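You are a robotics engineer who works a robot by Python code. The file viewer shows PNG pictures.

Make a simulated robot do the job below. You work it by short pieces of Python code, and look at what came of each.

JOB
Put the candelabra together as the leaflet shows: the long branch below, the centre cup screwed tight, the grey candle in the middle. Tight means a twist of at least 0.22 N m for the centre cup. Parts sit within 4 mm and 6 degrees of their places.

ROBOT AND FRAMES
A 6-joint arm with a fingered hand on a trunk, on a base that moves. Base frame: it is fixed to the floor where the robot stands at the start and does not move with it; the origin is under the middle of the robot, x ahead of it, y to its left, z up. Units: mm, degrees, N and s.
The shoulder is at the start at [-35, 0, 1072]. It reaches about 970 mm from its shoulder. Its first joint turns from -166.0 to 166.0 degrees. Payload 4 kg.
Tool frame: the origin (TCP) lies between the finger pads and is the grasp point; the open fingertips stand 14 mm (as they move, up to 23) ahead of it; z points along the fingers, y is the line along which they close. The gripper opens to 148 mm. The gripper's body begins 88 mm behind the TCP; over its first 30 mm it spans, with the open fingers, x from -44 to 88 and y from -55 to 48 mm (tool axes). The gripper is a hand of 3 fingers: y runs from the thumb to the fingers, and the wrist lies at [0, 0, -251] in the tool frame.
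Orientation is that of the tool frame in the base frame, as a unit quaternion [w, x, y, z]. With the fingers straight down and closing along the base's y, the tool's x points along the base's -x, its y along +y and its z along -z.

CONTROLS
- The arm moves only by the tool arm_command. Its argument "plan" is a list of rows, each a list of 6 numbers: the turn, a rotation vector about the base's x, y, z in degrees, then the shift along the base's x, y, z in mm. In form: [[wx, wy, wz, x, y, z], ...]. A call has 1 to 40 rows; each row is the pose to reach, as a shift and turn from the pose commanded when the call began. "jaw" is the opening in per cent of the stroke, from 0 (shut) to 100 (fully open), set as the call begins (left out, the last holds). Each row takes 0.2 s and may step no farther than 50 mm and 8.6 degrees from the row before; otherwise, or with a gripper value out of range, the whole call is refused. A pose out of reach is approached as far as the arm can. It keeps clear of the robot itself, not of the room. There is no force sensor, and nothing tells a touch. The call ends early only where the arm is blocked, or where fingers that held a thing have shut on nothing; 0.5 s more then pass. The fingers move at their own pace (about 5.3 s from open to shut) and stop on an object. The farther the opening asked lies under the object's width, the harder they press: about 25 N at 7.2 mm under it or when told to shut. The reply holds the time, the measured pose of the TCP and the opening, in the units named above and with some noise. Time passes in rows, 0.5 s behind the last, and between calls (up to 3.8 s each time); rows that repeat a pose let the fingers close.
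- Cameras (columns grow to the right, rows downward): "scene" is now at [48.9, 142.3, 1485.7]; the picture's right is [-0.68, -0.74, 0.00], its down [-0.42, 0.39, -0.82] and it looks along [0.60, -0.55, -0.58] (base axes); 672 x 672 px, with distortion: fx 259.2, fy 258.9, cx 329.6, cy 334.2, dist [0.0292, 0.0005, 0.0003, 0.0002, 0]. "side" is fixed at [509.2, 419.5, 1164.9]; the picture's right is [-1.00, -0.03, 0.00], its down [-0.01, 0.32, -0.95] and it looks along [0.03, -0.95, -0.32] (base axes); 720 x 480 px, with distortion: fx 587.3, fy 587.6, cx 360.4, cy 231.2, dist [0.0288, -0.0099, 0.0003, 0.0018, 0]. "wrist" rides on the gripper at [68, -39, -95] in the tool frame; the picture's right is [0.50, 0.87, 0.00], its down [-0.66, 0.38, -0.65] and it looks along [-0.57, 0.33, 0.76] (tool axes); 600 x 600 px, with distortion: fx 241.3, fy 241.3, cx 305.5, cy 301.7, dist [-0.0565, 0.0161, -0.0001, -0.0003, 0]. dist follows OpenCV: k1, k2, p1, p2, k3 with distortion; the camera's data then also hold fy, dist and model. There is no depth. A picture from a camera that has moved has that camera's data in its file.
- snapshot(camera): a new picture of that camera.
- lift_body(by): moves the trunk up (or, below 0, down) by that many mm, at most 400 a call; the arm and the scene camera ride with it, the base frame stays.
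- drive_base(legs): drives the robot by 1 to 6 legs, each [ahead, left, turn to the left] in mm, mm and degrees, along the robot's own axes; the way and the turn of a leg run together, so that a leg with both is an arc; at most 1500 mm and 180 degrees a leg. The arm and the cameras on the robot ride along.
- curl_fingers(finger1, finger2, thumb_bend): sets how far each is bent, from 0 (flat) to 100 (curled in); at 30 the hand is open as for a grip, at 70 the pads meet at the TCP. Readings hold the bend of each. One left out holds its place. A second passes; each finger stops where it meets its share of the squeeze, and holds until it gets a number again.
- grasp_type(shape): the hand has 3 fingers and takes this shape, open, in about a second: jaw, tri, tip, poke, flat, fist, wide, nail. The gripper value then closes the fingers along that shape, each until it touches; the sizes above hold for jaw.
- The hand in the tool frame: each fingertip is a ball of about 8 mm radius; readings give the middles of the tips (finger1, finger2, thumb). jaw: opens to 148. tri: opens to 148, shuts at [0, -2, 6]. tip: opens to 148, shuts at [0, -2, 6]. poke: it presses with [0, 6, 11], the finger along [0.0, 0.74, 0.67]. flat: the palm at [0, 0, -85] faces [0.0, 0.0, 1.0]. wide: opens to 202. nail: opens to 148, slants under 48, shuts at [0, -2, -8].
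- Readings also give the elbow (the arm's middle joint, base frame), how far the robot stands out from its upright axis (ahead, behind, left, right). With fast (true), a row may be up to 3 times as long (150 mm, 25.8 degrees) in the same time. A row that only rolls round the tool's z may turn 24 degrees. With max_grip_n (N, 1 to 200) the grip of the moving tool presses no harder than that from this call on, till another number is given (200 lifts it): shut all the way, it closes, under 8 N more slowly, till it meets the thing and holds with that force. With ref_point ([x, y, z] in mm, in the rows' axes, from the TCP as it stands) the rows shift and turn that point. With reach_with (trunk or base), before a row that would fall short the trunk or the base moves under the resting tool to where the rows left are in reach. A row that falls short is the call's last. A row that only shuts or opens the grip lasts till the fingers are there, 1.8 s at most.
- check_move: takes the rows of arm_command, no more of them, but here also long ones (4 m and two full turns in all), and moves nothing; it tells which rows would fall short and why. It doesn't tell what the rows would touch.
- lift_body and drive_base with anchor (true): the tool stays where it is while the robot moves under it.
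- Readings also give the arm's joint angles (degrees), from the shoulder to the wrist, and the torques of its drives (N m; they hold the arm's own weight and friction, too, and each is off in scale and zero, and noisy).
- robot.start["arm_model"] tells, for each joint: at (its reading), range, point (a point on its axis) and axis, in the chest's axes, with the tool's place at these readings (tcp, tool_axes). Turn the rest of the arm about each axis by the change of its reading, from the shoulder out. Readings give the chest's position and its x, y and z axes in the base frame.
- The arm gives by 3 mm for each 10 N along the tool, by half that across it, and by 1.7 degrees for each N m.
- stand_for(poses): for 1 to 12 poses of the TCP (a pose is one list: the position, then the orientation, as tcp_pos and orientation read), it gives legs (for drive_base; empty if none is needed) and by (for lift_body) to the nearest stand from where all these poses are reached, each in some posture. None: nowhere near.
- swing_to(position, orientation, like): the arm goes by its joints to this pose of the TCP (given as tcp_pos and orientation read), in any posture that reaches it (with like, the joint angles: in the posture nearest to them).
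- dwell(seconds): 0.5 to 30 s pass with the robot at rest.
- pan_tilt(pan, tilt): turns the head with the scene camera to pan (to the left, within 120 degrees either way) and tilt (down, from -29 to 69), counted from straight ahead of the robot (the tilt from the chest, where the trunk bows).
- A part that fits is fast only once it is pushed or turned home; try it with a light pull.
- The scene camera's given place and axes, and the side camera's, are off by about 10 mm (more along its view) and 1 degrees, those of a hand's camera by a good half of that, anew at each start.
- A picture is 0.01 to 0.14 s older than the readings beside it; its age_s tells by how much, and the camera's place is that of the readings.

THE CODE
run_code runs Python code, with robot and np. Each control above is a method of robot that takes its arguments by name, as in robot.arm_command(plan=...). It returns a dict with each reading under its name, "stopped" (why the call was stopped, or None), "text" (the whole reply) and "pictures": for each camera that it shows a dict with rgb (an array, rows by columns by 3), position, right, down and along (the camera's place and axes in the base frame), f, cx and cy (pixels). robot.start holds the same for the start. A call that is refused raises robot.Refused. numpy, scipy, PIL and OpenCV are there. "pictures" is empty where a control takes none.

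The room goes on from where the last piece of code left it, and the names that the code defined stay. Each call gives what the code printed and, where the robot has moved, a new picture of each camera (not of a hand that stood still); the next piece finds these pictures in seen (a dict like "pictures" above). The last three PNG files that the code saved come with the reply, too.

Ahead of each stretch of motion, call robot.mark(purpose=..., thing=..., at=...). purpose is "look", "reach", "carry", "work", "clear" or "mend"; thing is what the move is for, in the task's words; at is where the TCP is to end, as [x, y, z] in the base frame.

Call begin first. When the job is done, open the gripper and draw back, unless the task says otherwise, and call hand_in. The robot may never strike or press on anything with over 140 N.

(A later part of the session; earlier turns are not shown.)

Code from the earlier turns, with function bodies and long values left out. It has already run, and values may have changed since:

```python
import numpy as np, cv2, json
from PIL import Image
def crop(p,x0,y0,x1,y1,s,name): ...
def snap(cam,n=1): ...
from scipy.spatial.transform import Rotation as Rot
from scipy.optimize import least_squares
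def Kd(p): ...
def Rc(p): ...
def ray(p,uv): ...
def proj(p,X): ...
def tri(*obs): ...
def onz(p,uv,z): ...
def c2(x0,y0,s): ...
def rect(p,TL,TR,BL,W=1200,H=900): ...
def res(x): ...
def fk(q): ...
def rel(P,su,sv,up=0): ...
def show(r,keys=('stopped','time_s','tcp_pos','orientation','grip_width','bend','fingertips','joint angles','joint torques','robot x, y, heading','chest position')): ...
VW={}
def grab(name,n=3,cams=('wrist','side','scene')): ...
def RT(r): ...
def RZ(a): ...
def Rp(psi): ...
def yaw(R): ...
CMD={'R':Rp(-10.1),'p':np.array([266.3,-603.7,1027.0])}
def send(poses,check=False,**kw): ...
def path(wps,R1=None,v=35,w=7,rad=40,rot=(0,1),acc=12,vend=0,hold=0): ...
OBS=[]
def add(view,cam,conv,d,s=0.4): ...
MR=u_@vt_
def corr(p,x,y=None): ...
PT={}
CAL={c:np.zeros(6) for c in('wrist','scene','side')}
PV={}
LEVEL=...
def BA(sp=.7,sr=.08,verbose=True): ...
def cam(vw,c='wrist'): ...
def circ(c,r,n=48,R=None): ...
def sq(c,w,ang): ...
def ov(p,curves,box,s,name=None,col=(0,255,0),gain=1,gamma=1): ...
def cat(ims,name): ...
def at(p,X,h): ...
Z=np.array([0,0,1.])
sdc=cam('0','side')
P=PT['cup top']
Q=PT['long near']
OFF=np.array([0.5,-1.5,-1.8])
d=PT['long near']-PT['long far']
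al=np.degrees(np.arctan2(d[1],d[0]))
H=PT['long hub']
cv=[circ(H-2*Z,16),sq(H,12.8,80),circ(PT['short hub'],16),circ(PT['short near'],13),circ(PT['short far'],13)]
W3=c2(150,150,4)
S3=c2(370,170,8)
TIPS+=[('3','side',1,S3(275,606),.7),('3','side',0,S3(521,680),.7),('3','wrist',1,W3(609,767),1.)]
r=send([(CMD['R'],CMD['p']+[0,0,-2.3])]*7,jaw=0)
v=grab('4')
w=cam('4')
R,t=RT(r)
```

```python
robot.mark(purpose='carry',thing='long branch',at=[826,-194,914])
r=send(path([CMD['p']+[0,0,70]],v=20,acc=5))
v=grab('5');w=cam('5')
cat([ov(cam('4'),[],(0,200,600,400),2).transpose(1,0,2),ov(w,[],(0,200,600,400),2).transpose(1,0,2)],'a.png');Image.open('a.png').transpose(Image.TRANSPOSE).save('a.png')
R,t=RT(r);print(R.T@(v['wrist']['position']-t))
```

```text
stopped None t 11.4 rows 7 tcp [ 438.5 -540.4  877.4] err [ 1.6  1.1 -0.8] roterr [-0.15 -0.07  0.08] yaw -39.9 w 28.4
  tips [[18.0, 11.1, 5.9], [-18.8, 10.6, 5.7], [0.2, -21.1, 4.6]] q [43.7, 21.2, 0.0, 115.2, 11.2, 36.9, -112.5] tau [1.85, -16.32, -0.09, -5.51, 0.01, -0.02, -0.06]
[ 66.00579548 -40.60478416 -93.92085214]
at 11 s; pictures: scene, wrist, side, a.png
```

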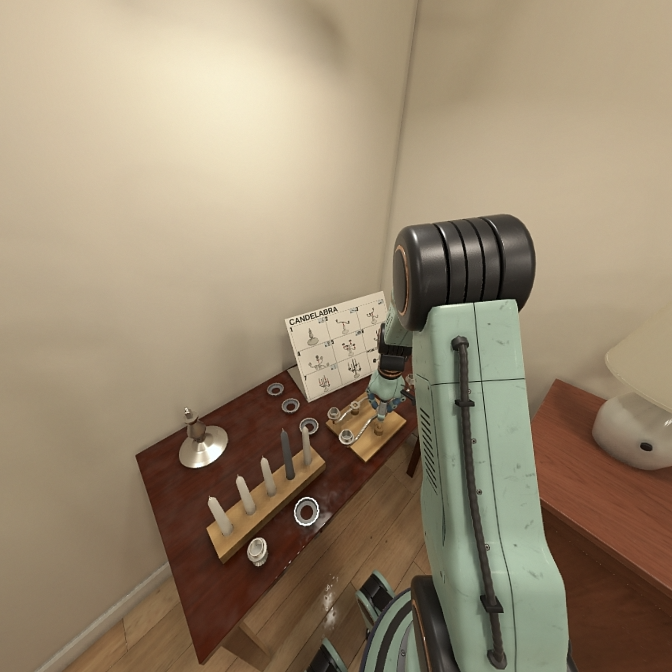

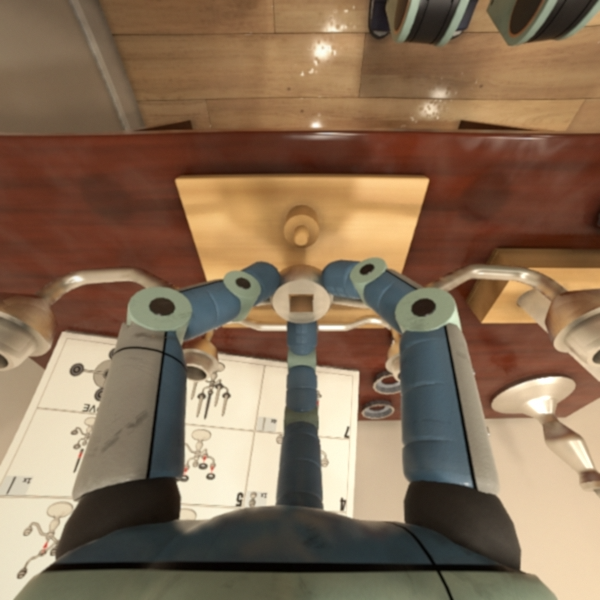

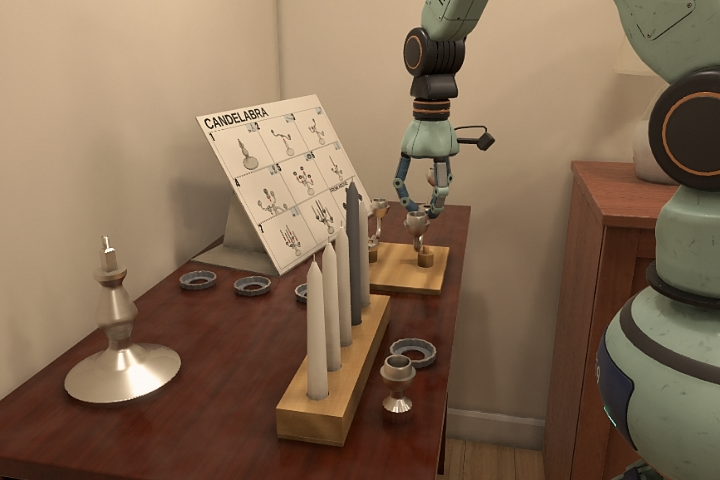

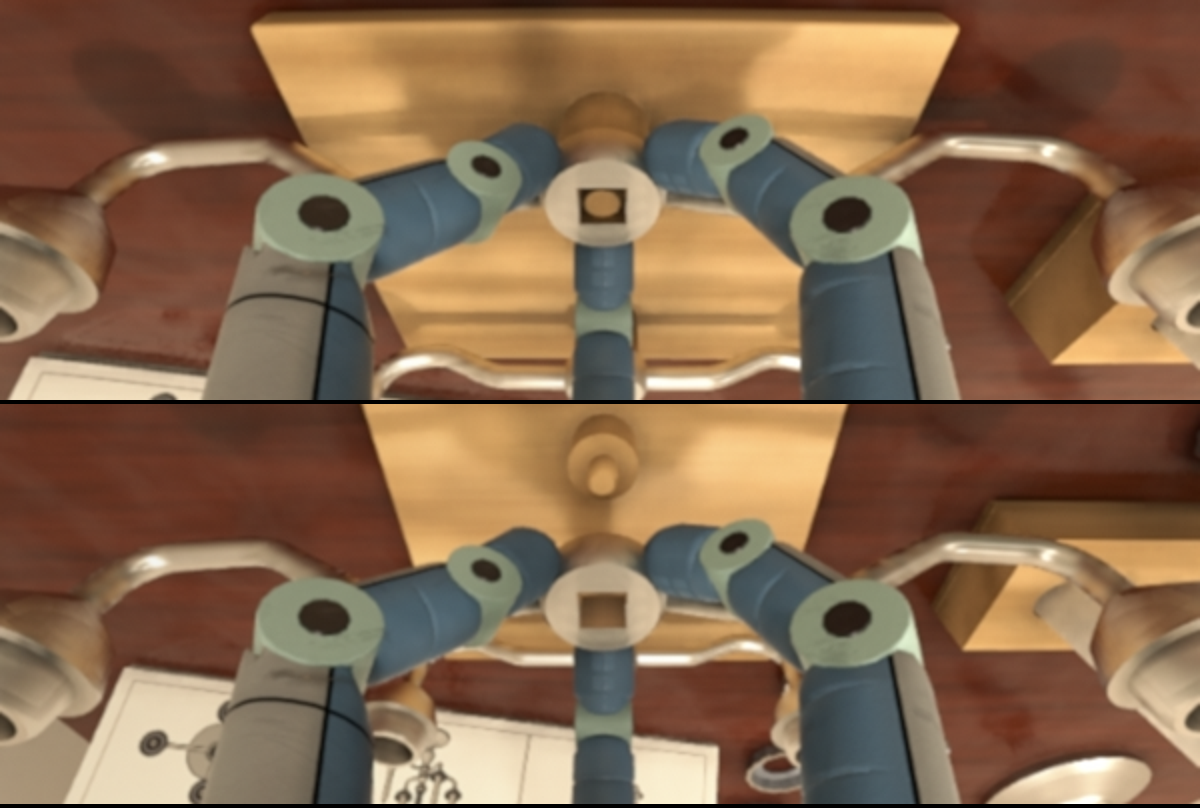

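```python
CM=np.array([66.4,-39.1,-93.8])
def tool(vw):
    p=VW[vw]['wrist'];R=Rc(p)@MR.T;return R,p['position']-R@CM
def rep(vw):
    R,t=tool(vw);c=VW[vw]['r']['cmd'];print(vw,'cam-tcp',t.round(1),'minus cmd',(t-c[1]).round(1),'rot',Rot.from_matrix(R@c[0].T).as_rotvec(degrees=True).round(2),'read-cmd',(VW[vw]['r']['tcp_pos']-c[1]).round(1))
for k in '2345':rep(k)
ST=np.array([825.7,-194.3,0])
pl=path([[445,-535,1050],[790,-225,1050],ST+1000*Z],-65,v=40,rad=[110,60],rot=(.3,.95),acc=10)
print(send(pl,check=True))
r=send(pl)
v=grab('6');w=cam('6');rep('6')
P=PT['pin top']
def stem(P,a=55): return [circ(P,4),sq(P-17*Z,12,a),sq(P-41*Z,12,a),circ(P-41*Z,18),circ(P-174*Z,65)]
ov(w,stem(P),at(w,P-50*Z,90),6,'a.png');crop(v['side'],0,60,280,310,4,'b.png')
```

```text
2 cam-tcp [ 434.9 -512.3  927.5] minus cmd [ 1.9 -2.3 -2.5] rot [-0.12 -0.04  0.01] read-cmd [ 0.8 -2.7 -2.1]
3 cam-tcp [ 437.3 -542.3  810.5] minus cmd [ 0.5 -0.8  0. ] rot [-0.09 -0.14 -0.  ] read-cmd [ 0.3 -0.7  0.4]
4 cam-tcp [ 437.  -541.7  807.8] minus cmd [ 0.1 -0.2 -0.4] rot [-0.13 -0.08 -0.06] read-cmd [-0.2 -1.9 -0.6]
5 cam-tcp [ 438.  -541.7  877.7] minus cmd [ 1.1 -0.2 -0.5] rot [-0.04 -0.2   0.02] read-cmd [ 1.6  1.1 -0.8]
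every row is in reach
fingertips at the last pose, as now bent (base frame): [[829.0, -174.0, 994.0], [844.0, -208.0, 994.0], [807.0, -204.0, 995.0]]
stopped None t 16.1 rows 21 tcp [ 826.8 -195.4  999.6] err [ 1.1 -1.1 -0.4] roterr [0.22 0.13 0.16] yaw -64.8 w 28.3
  tips [[18.0, 11.1, 5.9], [-18.5, 10.8, 6.6], [0.2, -21.1, 4.6]] q [-9.9, 41.4, 0.0, 49.9, -1.5, 79.2, -25.3] tau [-0.3, -25.08, -0.3, -7.79, 0.11, -0.05, -0.05]
6 cam-tcp [ 827.6 -195.   998.8] minus cmd [ 1.9 -0.7 -1.2] rot [0.06 0.08 0.17] read-cmd [ 1.1 -1.1 -0.4]
a.png (213, 127, 393, 307) 6
at 16 s; pictures: scene, wrist, side, a.png, b.png
```

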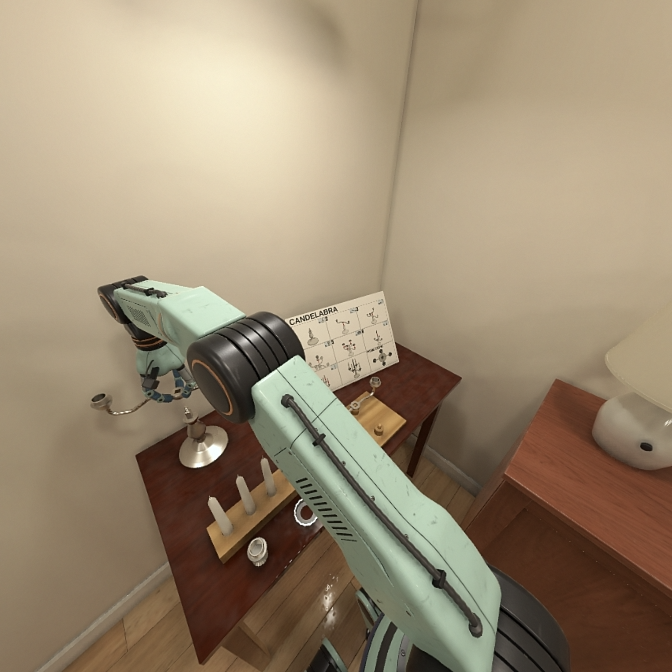

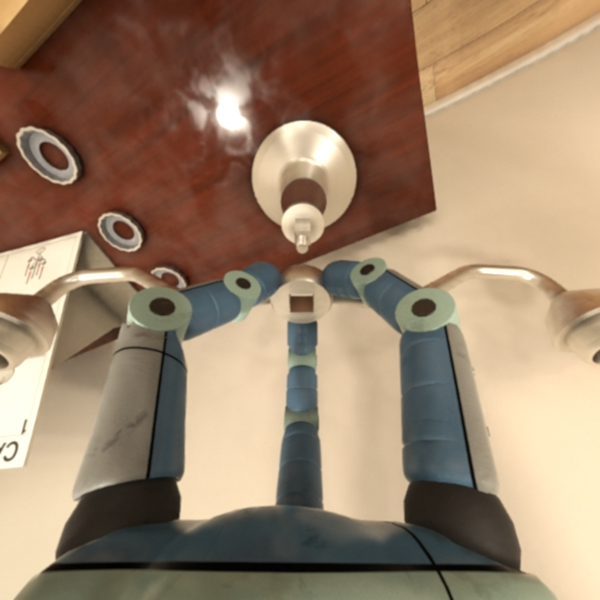

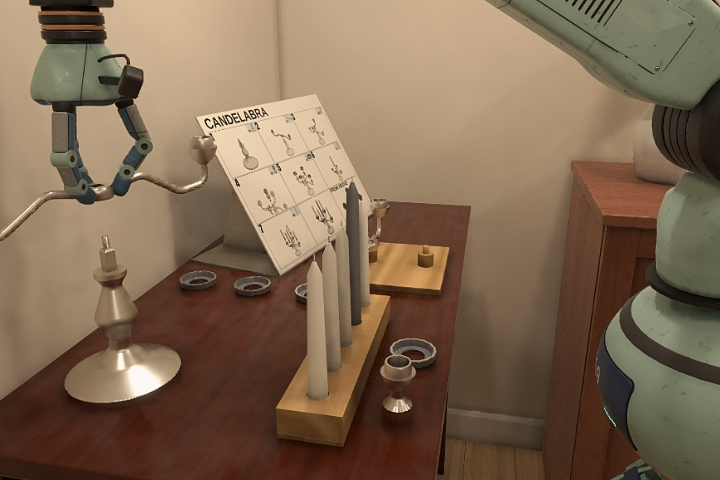

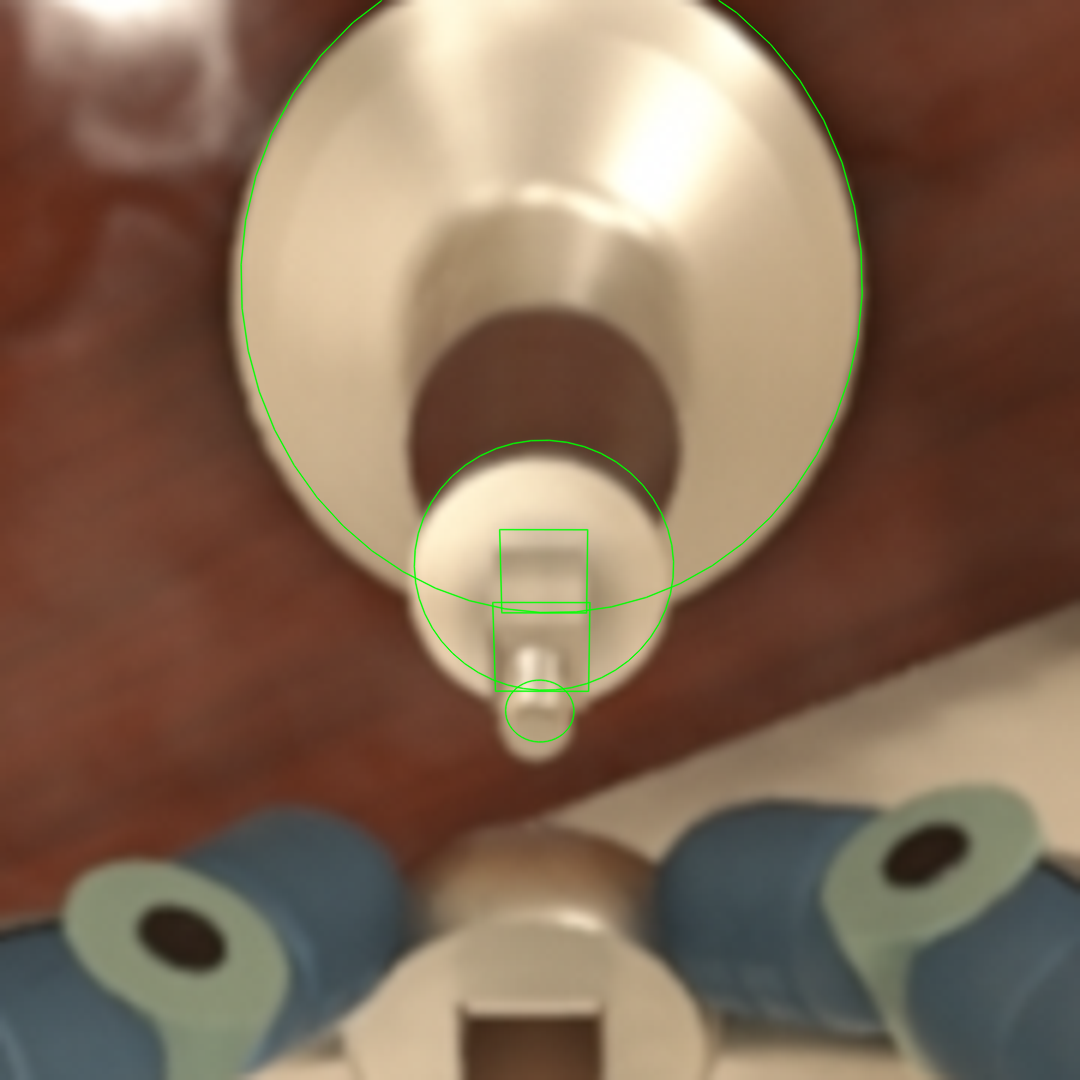

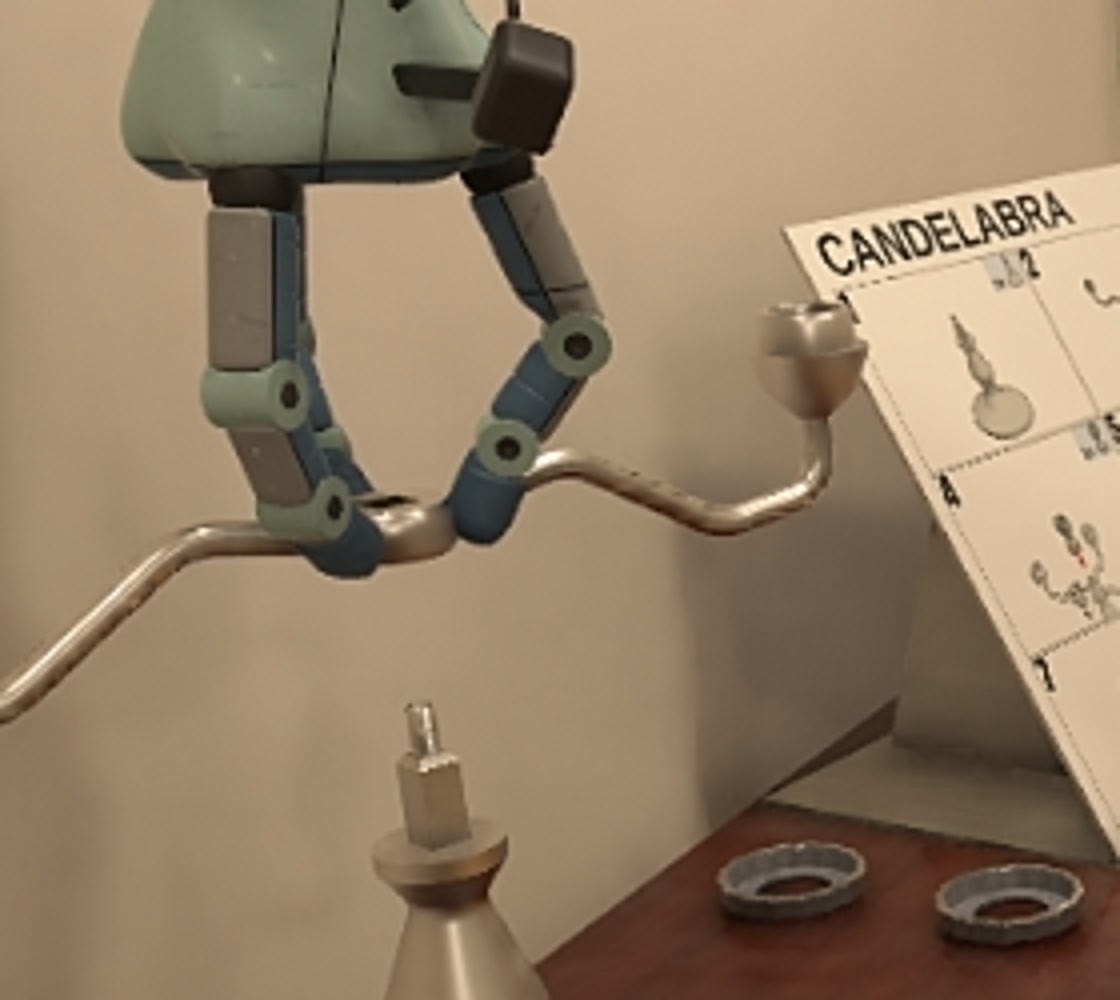

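```python
from scipy.ndimage import map_coordinates, gaussian_filter
def fitcirc(p,c,r,sign=0,arcs=None,srch=3,fixr=False,it=3,n=72,R=None,chan=None):
    # edge fit of a level circle at height c[2]; sign=+1: inside is brighter. arcs: world azimuth ranges
    g=np.asarray(p['rgb'],float);g=g.mean(2) if chan is None else g@np.array(chan)
    c=np.array(c,float);a=np.linspace(0,360,n,endpoint=False)
    if arcs: a=np.concatenate([np.arange(a0,a1,360/n) for a0,a1 in arcs])
    e=np.c_[np.cos(np.radians(a)),np.sin(np.radians(a)),0*a]
    for k in range(it):
        ds=np.linspace(-srch,srch,61)*(1 if k==0 else .55)
        X=c+e[:,None,:]*(r+ds)[None,:,None];uv=proj(p,X.reshape(-1,3))
        I=map_coordinates(g,[uv[:,1],uv[:,0]],order=3,mode='nearest').reshape(len(a),-1)
        G=-np.gradient(gaussian_filter(I,(0,1.5)),axis=1);G=np.abs(G) if sign==0 else G*sign
        j=G.argmax(1);wt=np.clip(G.max(1),1e-6,None);wt=np.sqrt(np.minimum(wt/np.median(wt),1))*((j>0)&(j<60));rho=r+ds[j]
        Q=c[:2]+e[:,:2]*rho[:,None]
        f=lambda x:(np.linalg.norm(Q-x[:2],axis=1)-(r if fixr else x[2]))*wt
        s=least_squares(f,[*c[:2],r],loss='cauchy',f_scale=.25);c[:2]=s.x[:2]
        if not fixr:r=s.x[2]
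    return c.round(2),round(r,2),round(float(np.median(np.abs(s.fun))),2)
w=cam('6')
res6={'collar':fitcirc(w,[827.5,-196,900],18,1,arcs=[(15,275)]),'foot':fitcirc(w,[827.5,-196,767],65,1,arcs=[(5,285)]),
 'ring2':fitcirc(w,PT['ring2'],29.5,1,srch=4),'ring3':fitcirc(w,PT['ring3'],29.5,1,srch=4)}
print(res6)
for k,x in res6.items(): OBS.append(('6','wrist',k,proj(w,x[0])[0],.25))
f0=fitcirc(sdc,[826,-194.5,767],65,1,arcs=[(-20,240)]);print(f0);OBS.append(('0','side','foot',proj(sdc,f0[0])[0],.25))
add('6','wrist',c2(213,127,6),{'pin top':(536,732)},.3)
PT['foot']=np.array([827,-196,767.])
cat([ov(w,[[PT['tab BL']]],at(w,PT['tab BL'],20),10),ov(w,[[PT['leaf BL']]],at(w,PT['leaf BL'],20),10),ov(w,[[PT['leaf TL']]],at(w,PT['leaf TL'],20),10)],'a.png')
print([np.array(at(w,PT[k],20)).astype(int)-20 for k in('tab BL','leaf BL','leaf TL')])
cat([ov(w,[],(278,195,328,260),14,gamma=2),ov(w,[],(266,260,336,330),10)],'b.png')
ov(cam('6','side'),[],(70,170,140,290),9,'c.png')
```

```text
{'collar': (array([ 827.53, -196.37,  900.  ]), np.float64(18.29), 0.06), 'foot': (array([ 827.89, -196.96,  767.  ]), np.float64(66.2), 0.14), 'ring2': (array([ 725.46, -453.95,  771.93]), np.float64(30.19), 0.29), 'ring3': (array([ 622.63, -430.78,  771.92]), np.float64(30.03), 0.33)}
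(array([ 826.63, -195.87,  767.  ]), np.float64(65.91), 0.17)
[array([417, 185,   0]), array([ 60, 208,   0]), array([  1, 444,   0])]
c.png (70, 170, 140, 290) 9
at 16 s; pictures: a.png, b.png, c.png
```

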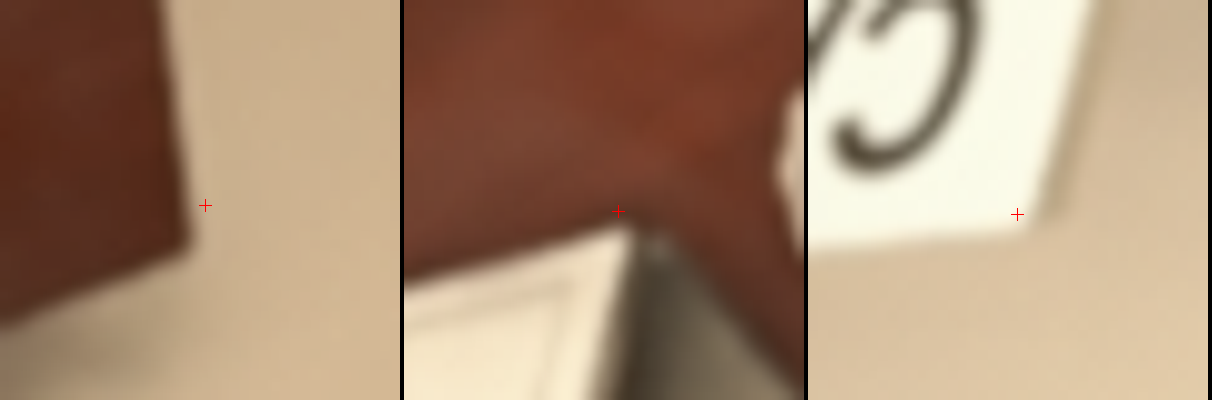

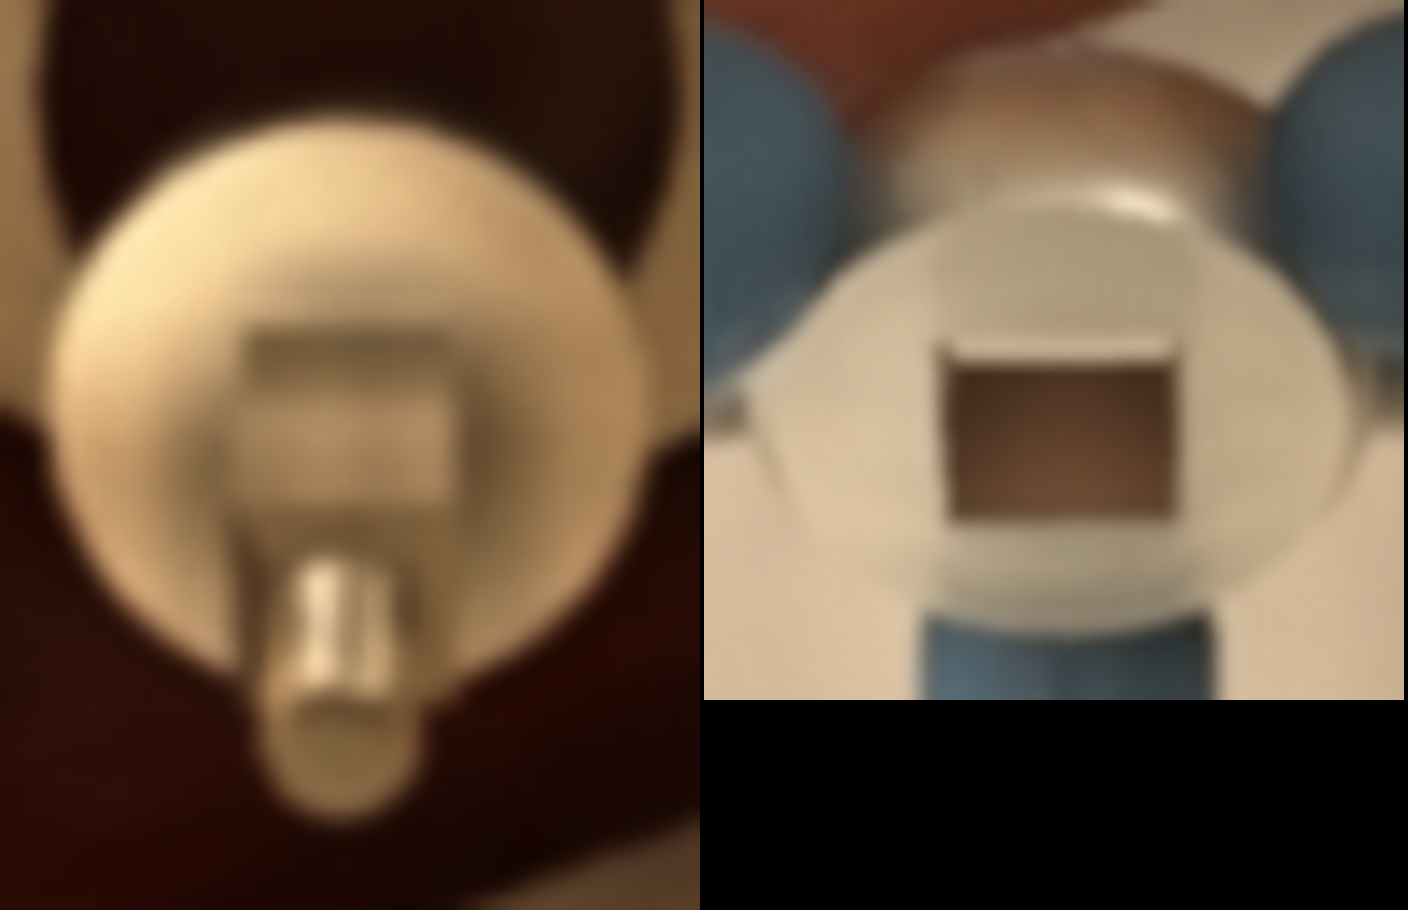

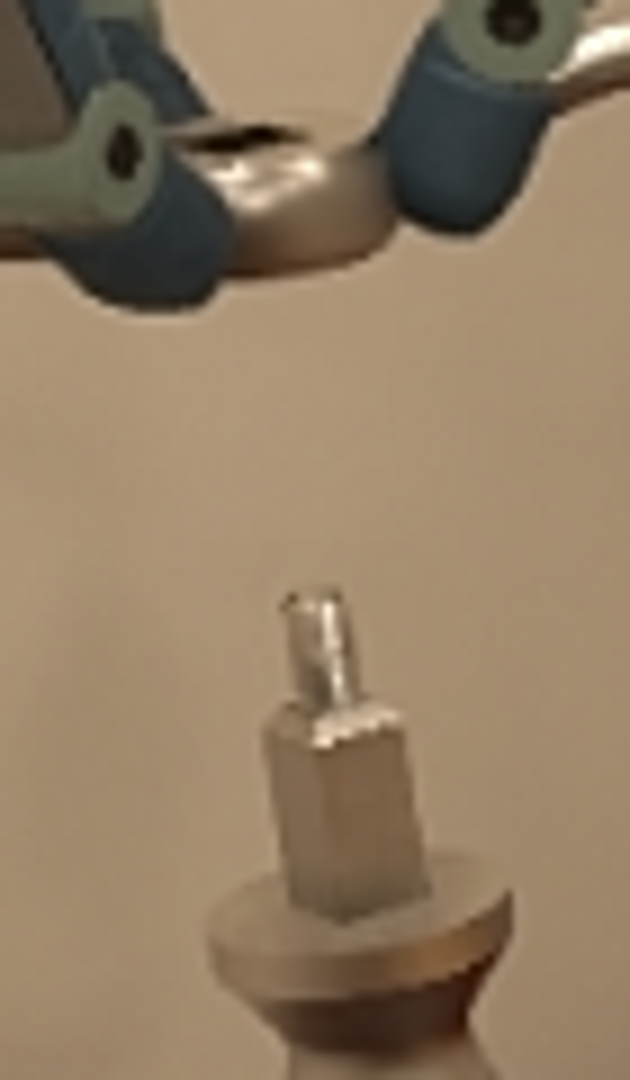

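```python
add('6','wrist',c2(417,185,10),{'tab BL':(192,255)});add('6','wrist',c2(60,208,10),{'leaf BL':(634-404,224)});add('6','wrist',c2(1,444,10),{'leaf TL':(1033-808,236)},.6)
add('6','wrist',c2(266,260,10),{'held6':(1061-704,434)},.25);add('6','side',c2(70,170,9),{'held6':(234,137)},.4)
TIPS+=[('6','side',2,c2(70,170,9)(453,170),.7),('6','side',0,c2(70,170,9)(165,240),.7)]
VERT=[['pin top','collar','foot']]
import inspect
def BA(sp=.5,sr=.06,verbose=True):
    names=sorted({o[2] for o in OBS if sum(q[2]==o[2] for q in OBS)>1})
    views=sorted({(o[0],o[1]) for o in OBS if o[1]!='side'})
    for n in names:
        if n not in PT: PT[n]=tri(*[(VW[o[0]][o[1]],o[3]) for o in OBS if o[2]==n])[0]
    x0=np.r_[CAL['wrist'],CAL['scene'],CAL['side'],np.zeros(6*len(views)),np.ravel([PT[n] for n in names])]
    groups={}
    for o in OBS:
        if o[2] in names: groups.setdefault((o[0],o[1]),[]).append(o)
    def un(x):
        return {'wrist':x[:6],'scene':x[6:12],'side':x[12:18]},{v:x[18+6*i:24+6*i] for i,v in enumerate(views)},dict(zip(names,x[18+6*len(views):].reshape(-1,3)))
    def f(x,rep=False):
        cal,pv,P=un(x);out=[]
        for (vw,c),g in groups.items():
            q=corr(VW[vw][c],cal[c],pv.get((vw,c)))
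            e=proj(q,[P[o[2]] for o in g])-np.array([o[3] for o in g]);out.append((e/np.array([o[4] for o in g])[:,None]).ravel())
            if rep: print(vw,c,'rms %.2f'%np.sqrt((e**2).mean()),[(o[2],ee.round(1).tolist()) for o,ee in zip(g,e) if np.abs(ee).max()>1.])
        for vw,c,i,uv,s in TIPS:
            R,t=tool(vw);X=R@VW[vw]['r']['fingertips'][i]+t
            e=proj(corr(VW[vw][c],cal[c],None),X)[0]-uv;out.append(e/s)
            if rep: print('tip',vw,c,i,e.round(1),end='; ')
        for L in LEVEL:
            z=np.array([P[n][2] for n in L if n in P]);out.append((z-z.mean())/.3)
        for L in VERT:
            z=np.array([P[n][:2] for n in L if n in P]);out.append((z-z.mean(0)).ravel()/.1)
        out+=[cal['wrist']/[4,4,5,.6,.6,.6],cal['scene']/[8,8,14,1,1,1],cal['side']/[8,8,14,1,1,1]]+[pv[v]/([sp]*3+[sr]*3) for v in views]
        return np.concatenate(out)
    r=least_squares(f,x0,loss='soft_l1',f_scale=2)
    cal,pv,P=un(r.x);CAL.update(cal);PV.update(pv);PT.update(P)
    sd=np.sqrt(np.diag(np.linalg.inv(r.jac.T@r.jac)))
    if verbose:
        f(r.x,True);print()
        for i,c in enumerate(('wrist','scene','side')): print(c,cal[c].round(2),'+-',sd[6*i:6*i+6].round(2))
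        for v in views: print(v,pv[v].round(2))
        sp_=un(sd)[2]
        for n in names: print(n,P[n].round(1),sp_[n].round(1))
BA()
w=cam('6');sdc=cam('0','side')
cc=c2(266,260,10)
Q=np.array([onz(w,cc(x-704,y),PT['held6'][2]) for x,y in [(937,340),(1182,339),(1176,524),(948,525)]]);print(Q.round(2),Q.mean(0))
print([ (np.linalg.norm(Q[i]-Q[i-1]).round(2),np.degrees(np.arctan2(*(Q[i]-Q[i-1])[1::-1])).round(1)) for i in range(4)])
cc=c2(278,195,14)
Q=np.array([onz(w,cc(x,y),PT['collar'][2]) for x,y in [(243,328),(453,326)]]);print(np.linalg.norm(Q[1]-Q[0]),np.degrees(np.arctan2(*(Q[1]-Q[0])[1::-1])))
P=PT['pin top']
cat([ov(cam('6','side'),stem(P,a)[:4],at(sdc,P-22*Z,24),9) for a in (52,55,58)],'a.png')
```

```text
0 scene rms 0.33 []
0 side rms 0.24 []
0 wrist rms 0.35 []
1 wrist rms 0.29 []
1 scene rms 0.25 []
2 wrist rms 0.16 []
3 wrist rms 0.12 []
6 wrist rms 0.20 []
6 side rms 0.54 []
tip 1 side 0 [-0.4  0.3]; tip 1 side 1 [ 1.3 -0.5]; tip 1 side 2 [0.5 0.5]; tip 2 side 1 [ 0.1 -0.3]; tip 2 side 0 [-0.1 -0.2]; tip 2 wrist 2 [-0.5  3.4]; tip 2 wrist 0 [-1.6 -0.3]; tip 2 wrist 1 [-0.1  0.3]; tip 3 side 1 [0.7 0.1]; tip 3 side 0 [ 0.3 -0.3]; tip 3 wrist 1 [ 0.8 -3.6]; tip 6 side 2 [-0.9 -0.2]; tip 6 side 0 [-0.6  0. ]; 
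wrist [ 4.36 -2.59 -4.45 -0.1  -0.47  0.15] +- [0.45 0.47 0.73 0.07 0.08 0.08]
scene [ 8.63 -0.89  2.03 -0.36  0.26  0.03] +- [2.45 2.19 1.57 0.14 0.15 0.12]
side [-7.28  6.25 -1.78 -0.28 -0.19 -0.02] +- [1.92 1.18 1.15 0.08 0.11 0.07]
('0', 'scene') [-0.09  0.1  -0.07  0.02  0.02 -0.01]
('0', 'wrist') [ 0.43  0.34  0.25  0.04 -0.06  0.04]
('1', 'scene') [ 0.05 -0.14  0.07 -0.02 -0.02  0.01]
('1', 'wrist') [-0.14  0.28 -0.1   0.    0.03  0.01]
('2', 'wrist') [-0.27 -0.47  0.32 -0.03 -0.04 -0.06]
('3', 'wrist') [-0.19 -0.37 -0.41 -0.01  0.05 -0.01]
('6', 'wrist') [0.25 0.52 0.3  0.03 0.01 0.01]
blk fl [ 571.5 -371.7  795.6] [1.8 1.2 0.9]
blk fr [ 501.4 -358.4  795.6] [0.8 1.4 0.8]
blk nl [621.3 -85.5 795.7] [0.9 1.1 0.8]
blk nr [552.4 -73.4 795.6] [1.  1.1 0.8]
board fl [ 552.4 -665.2  771. ] [0.9 0.8 0.7]
board fr [ 386.2 -634.9  771. ] [0.5 0.7 0.7]
board nl [ 586.8 -470.8  771. ] [1.6 1.7 0.8]
board nr [ 421.9 -438.4  770.9] [0.6 0.6 0.7]
c1 top [ 581.4 -112.4  946.3] [0.9 1.1 0.6]
c2 top [ 572.  -167.5  946.1] [0.9 1.2 0.6]
c3 top [ 562.2 -222.4  946.1] [0.8 1.  0.6]
c5 top [ 541.9 -332.9  946.2] [0.9 0.8 0.5]
collar [ 828.9 -195.5  898.9] [0.6 0.8 0.7]
cup top [ 496.2 -127.4  827. ] [0.9 1.1 1. ]
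foot [ 828.9 -195.5  766.7] [0.6 0.8 0.8]
grey top [ 552.3 -278.1  985.9] [0.8 1.4 0.8]
held6 [ 828.8 -194.4 1000.1] [0.8 0.9 0.8]
leaf BL [ 688.3 -502.   764.8] [0.6 0.7 0.7]
leaf BR [ 533.2 -903.   757.2] [ 6.1 15.3 12.3]
leaf TL [ 828.8 -561.8 1025.2] [1.1 3.4 0.9]
leaf TR [ 668.9 -950.5 1025.2] [1.8 5.8 1.6]
long far [ 412.2 -686.1  839.4] [0.5 0.7 0.6]
long hub [ 438.  -542.7  807.6] [0.5 0.5 0.7]
long near [ 463.8 -399.6  839.5] [0.6 0.6 0.6]
pin top [ 828.9 -195.5  940.2] [0.6 0.8 0.6]
ring1 [ 821.3 -472.7  771.1] [0.9 1.  0.6]
ring2 [ 725.2 -452.5  771.1] [0.6 0.8 0.6]
ring3 [ 622.4 -429.2  771.2] [0.6 0.8 0.6]
ring4 [ 472.7 -248.5  771.1] [0.7 0.8 0.6]
short far [ 519.2 -654.6  857.2] [0.8 0.8 0.7]
short hub [ 536.6 -561.   807.7] [0.7 0.6 0.7]
short near [ 553.4 -467.   857.3] [1.  0.6 0.8]
tab BL [965.8 -64.3 756.7] [1.8 1.2 2.3]
[[ 820.02 -195.86 1000.06]
 [ 827.05 -185.73 1000.06]
 [ 837.43 -193.13 1000.06]
 [ 830.46 -203.22 1000.06]] [ 828.7398171  -194.48203744 1000.06480031]
[(np.float64(12.77), np.float64(144.8)), (np.float64(12.33), np.float64(55.3)), (np.float64(12.75), np.float64(-35.5)), (np.float64(12.26), np.float64(-124.7))]
12.432039228483095 55.40979878611887
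at 16 s; pictures: a.png
```

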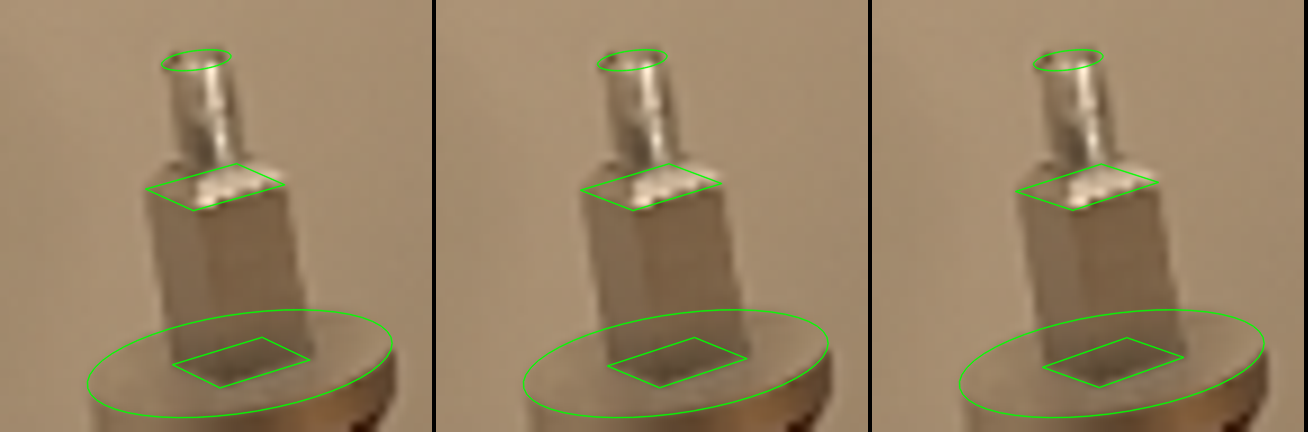

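```python
r=send(path([[826.3,-195.5,975],[826.3,-195.5,941.5]],-64.7,v=14,acc=4,hold=1))
v=grab('7');w=cam('7');rep('7')
R6,t6=tool('6');w6=corr(VW['6']['wrist'],CAL['wrist'])
HC=Rc(cam('6')).T@(PT['held6']-cam('6')['position'])
h=w['position']+Rc(w)@HC;print('hole',h.round(2))
cat([ov(w,stem(PT['pin top'])[:1]+stem(PT['pin top'])[3:]+[sq(h,12.5,55.3)],(262,240,342,330),8),ov(w,[],(262,240,342,330),8)],'a.png')
ov(cam('7','side'),[sq(h,12.5,55.3)],(70,210,150,290),11,'b.png')
print(fitcirc(w,PT['foot'],66,1,arcs=[(40,250)]))
```

```text
stopped None t 18.2 rows 10 tcp [ 828.  -196.6  941.3] err [ 1.7 -1.1 -0.2] roterr [ 0.22  0.13 -0.14] yaw -64.8 w 28.3
  tips [[18.0, 11.1, 5.9], [-18.8, 10.6, 5.8], [0.3, -20.0, 4.6]] q [-9.6, 43.4, 0.0, 55.8, -1.5, 71.2, -25.4] tau [-0.69, -24.85, -0.22, -7.87, -0.02, 0.03, 0.0]
7 cam-tcp [ 826.9 -196.   941.5] minus cmd [ 0.6 -0.5 -0. ] rot [ 0.15 -0.   -0.15] read-cmd [ 1.7 -1.1 -0.2]
hole [ 827.84 -196.09  942.53]
b.png (70, 210, 150, 290) 11
(array([ 828.76, -196.38,  766.71]), np.float64(66.69), 0.11)
at 18 s; pictures: scene, wrist, side, a.png, b.png
```

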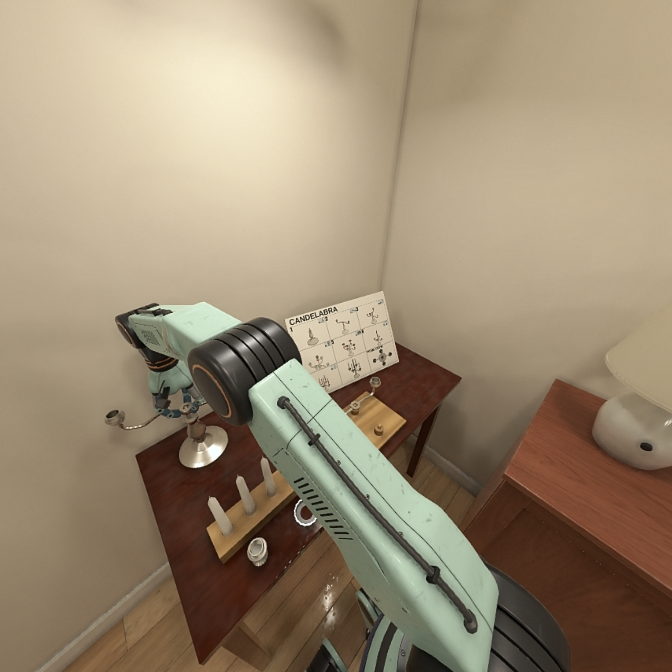

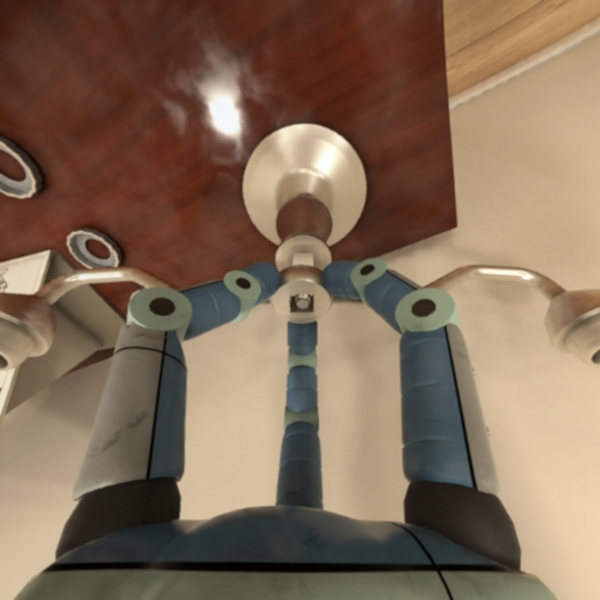

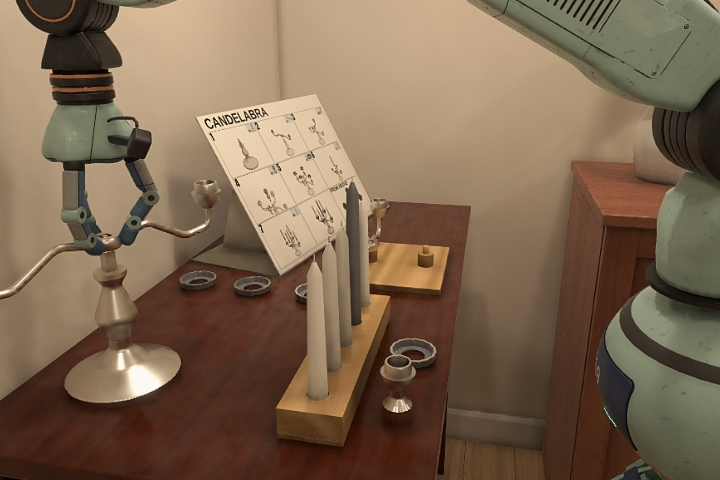

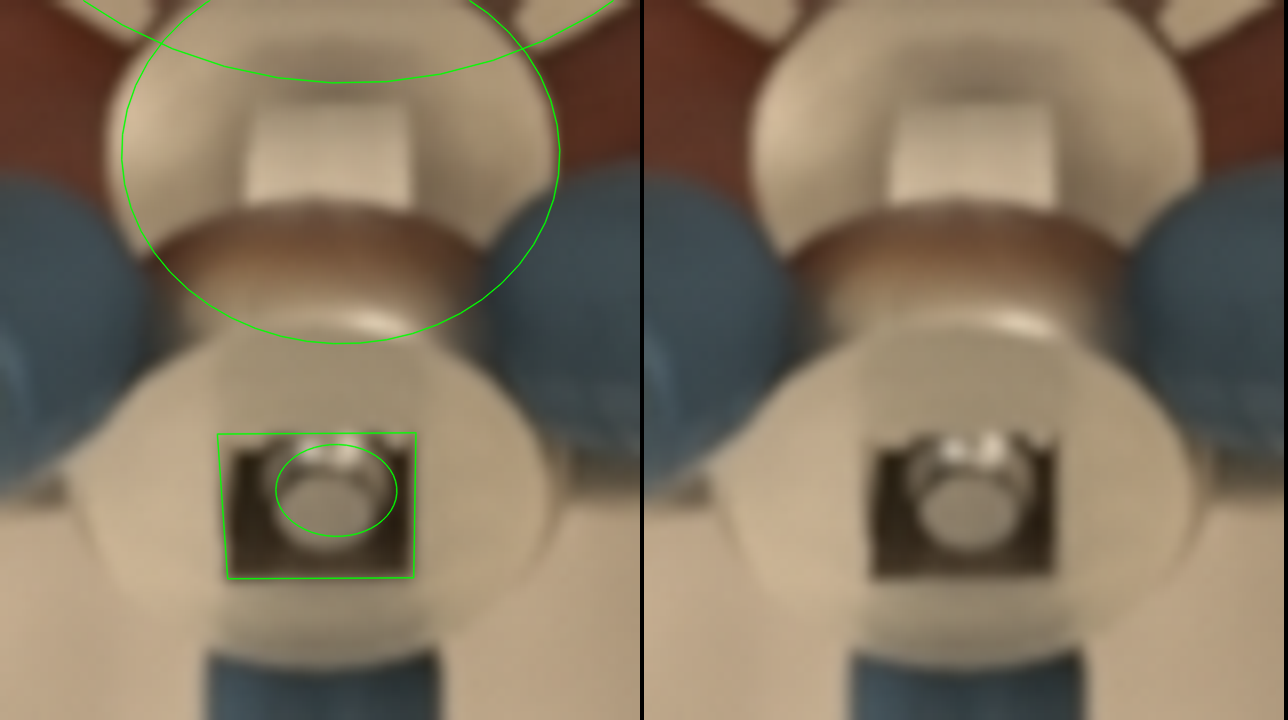

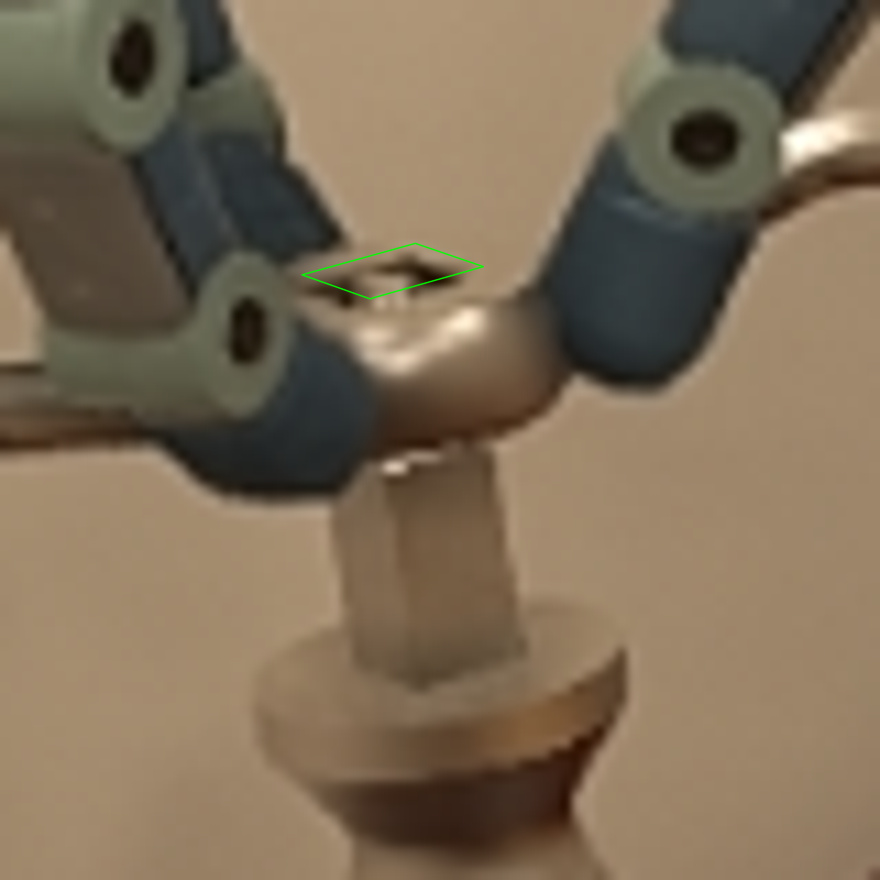

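```python
r=send(path([CMD['p']+[0.3,0.1,-11]],v=3,acc=1.5))
v=grab('8');w=cam('8');rep('8')
cat([ov(w,[],(262,240,342,330),7),ov(cam('8','side'),[],(70,210,150,290),8)],'a.png')
```

```text
stopped None t 19.6 rows 6 tcp [ 827.4 -196.2  930.4] err [ 0.8 -0.8 -0.1] roterr [ 0.22  0.13 -0.14] yaw -64.8 w 28.3
  tips [[18.0, 11.1, 5.9], [-18.3, 10.7, 5.7], [0.3, -20.0, 4.6]] q [-9.6, 43.9, 0.0, 56.6, -1.5, 69.9, -25.4] tau [-1.16, -24.46, -0.63, -8.4, -0.09, 0.08, 0.02]
8 cam-tcp [ 827.4 -194.1  930.5] minus cmd [ 0.8  1.3 -0. ] rot [ 0.07 -0.04  0.  ] read-cmd [ 0.8 -0.8 -0.1]
at 20 s; pictures: scene, wrist, side, a.png
```

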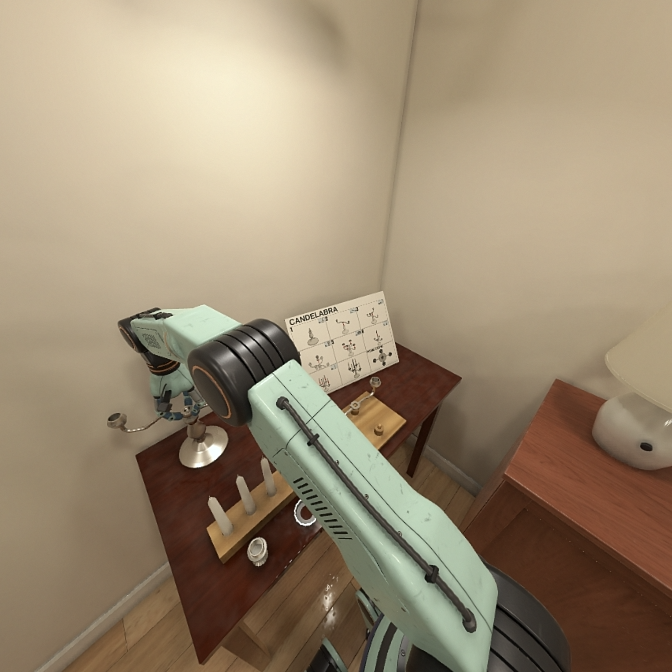

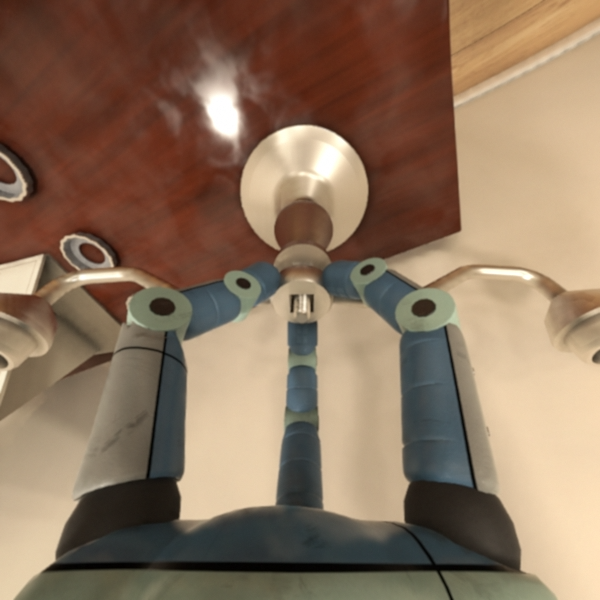

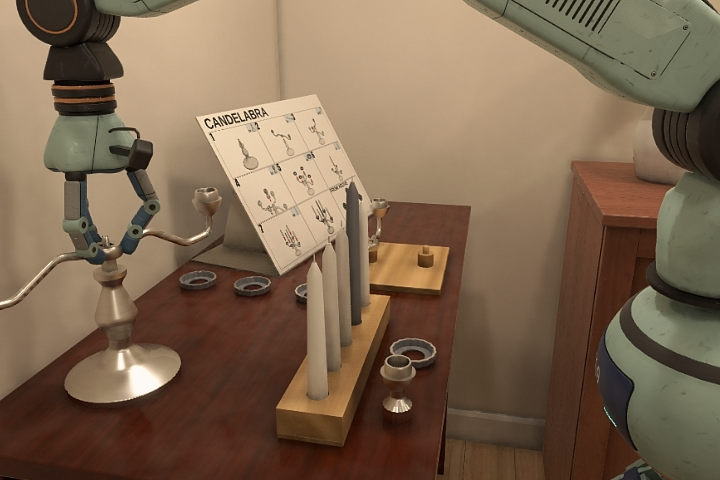

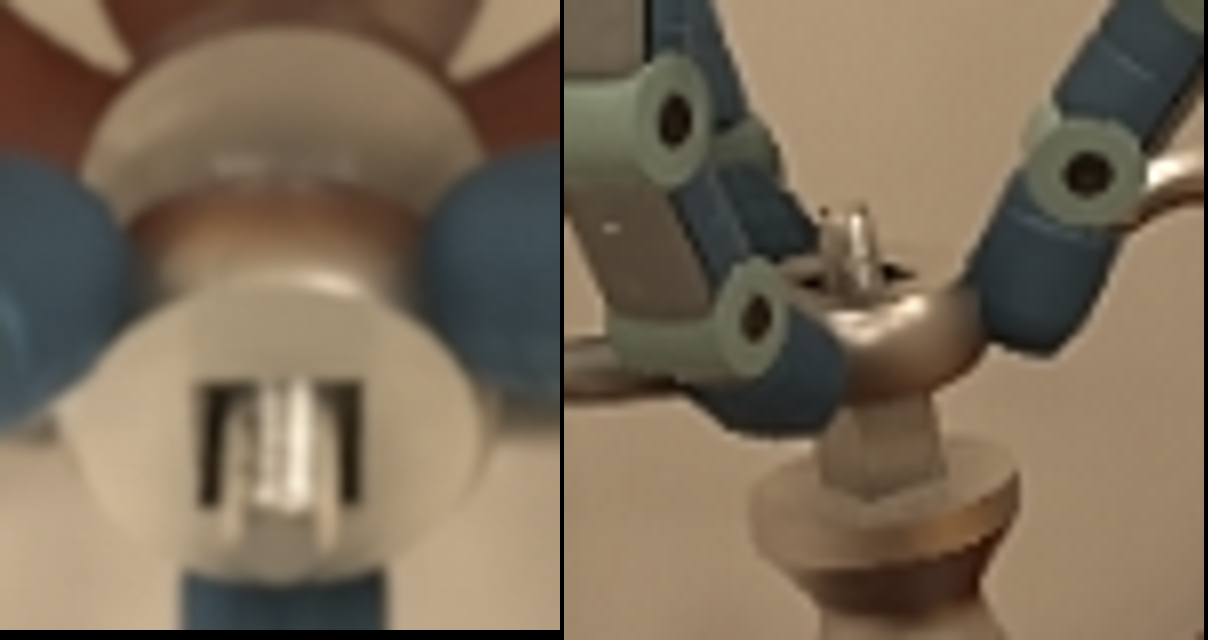

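```python
r=send(path([CMD['p']+[0,0,-17]],v=5,acc=2))
v=grab('9');rep('9')
robot.mark(purpose='clear',thing='long branch',at=[827,-195,1040])
r=send([(CMD['R'],CMD['p'])]*3,jaw=40)
v=grab('10');w=cam('10');rep('10')
cat([ov(cam('9','side'),[],(70,220,150,300),8),ov(cam('10','side'),[],(70,220,150,300),8)],'a.png')
ov(w,[],(252,240,352,350),8,'b.png')
```

```text
stopped None t 21.0 rows 7 tcp [ 826.7 -195.1  913.7] err [0.1 0.3 0.2] roterr [ 0.22  0.13 -0.14] yaw -64.8 w 28.3
  tips [[18.0, 11.1, 5.9], [-18.3, 10.7, 5.7], [0.3, -20.0, 4.6]] q [-9.6, 44.8, 0.0, 57.7, -1.5, 67.9, -25.4] tau [-0.19, -24.43, -0.43, -6.81, -0.21, 0.03, 0.09]
9 cam-tcp [ 828.2 -195.7  913.7] minus cmd [ 1.6 -0.3  0.2] rot [ 0.13  0.02 -0.08] read-cmd [0.1 0.3 0.2]
stopped None t 22.6 rows 3 tcp [ 827.3 -194.4  913.4] err [ 0.7  1.  -0.1] roterr [ 0.22  0.13 -0.14] yaw -64.8 w 60.2
  tips [[31.9, 18.8, 6.1], [-33.2, 18.3, 5.8], [-0.2, -38.0, 6.4]] q [-9.6, 44.9, 0.0, 57.7, -1.6, 67.8, -25.3] tau [-0.46, -23.4, -0.07, -7.01, 0.0, 0.02, -0.01]
10 cam-tcp [ 828.4 -195.8  912.8] minus cmd [ 1.8 -0.4 -0.7] rot [ 0.15  0.04 -0.05] read-cmd [ 0.7  1.  -0.1]
b.png (252, 240, 352, 350) 8
at 23 s; pictures: scene, wrist, side, a.png, b.png
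```

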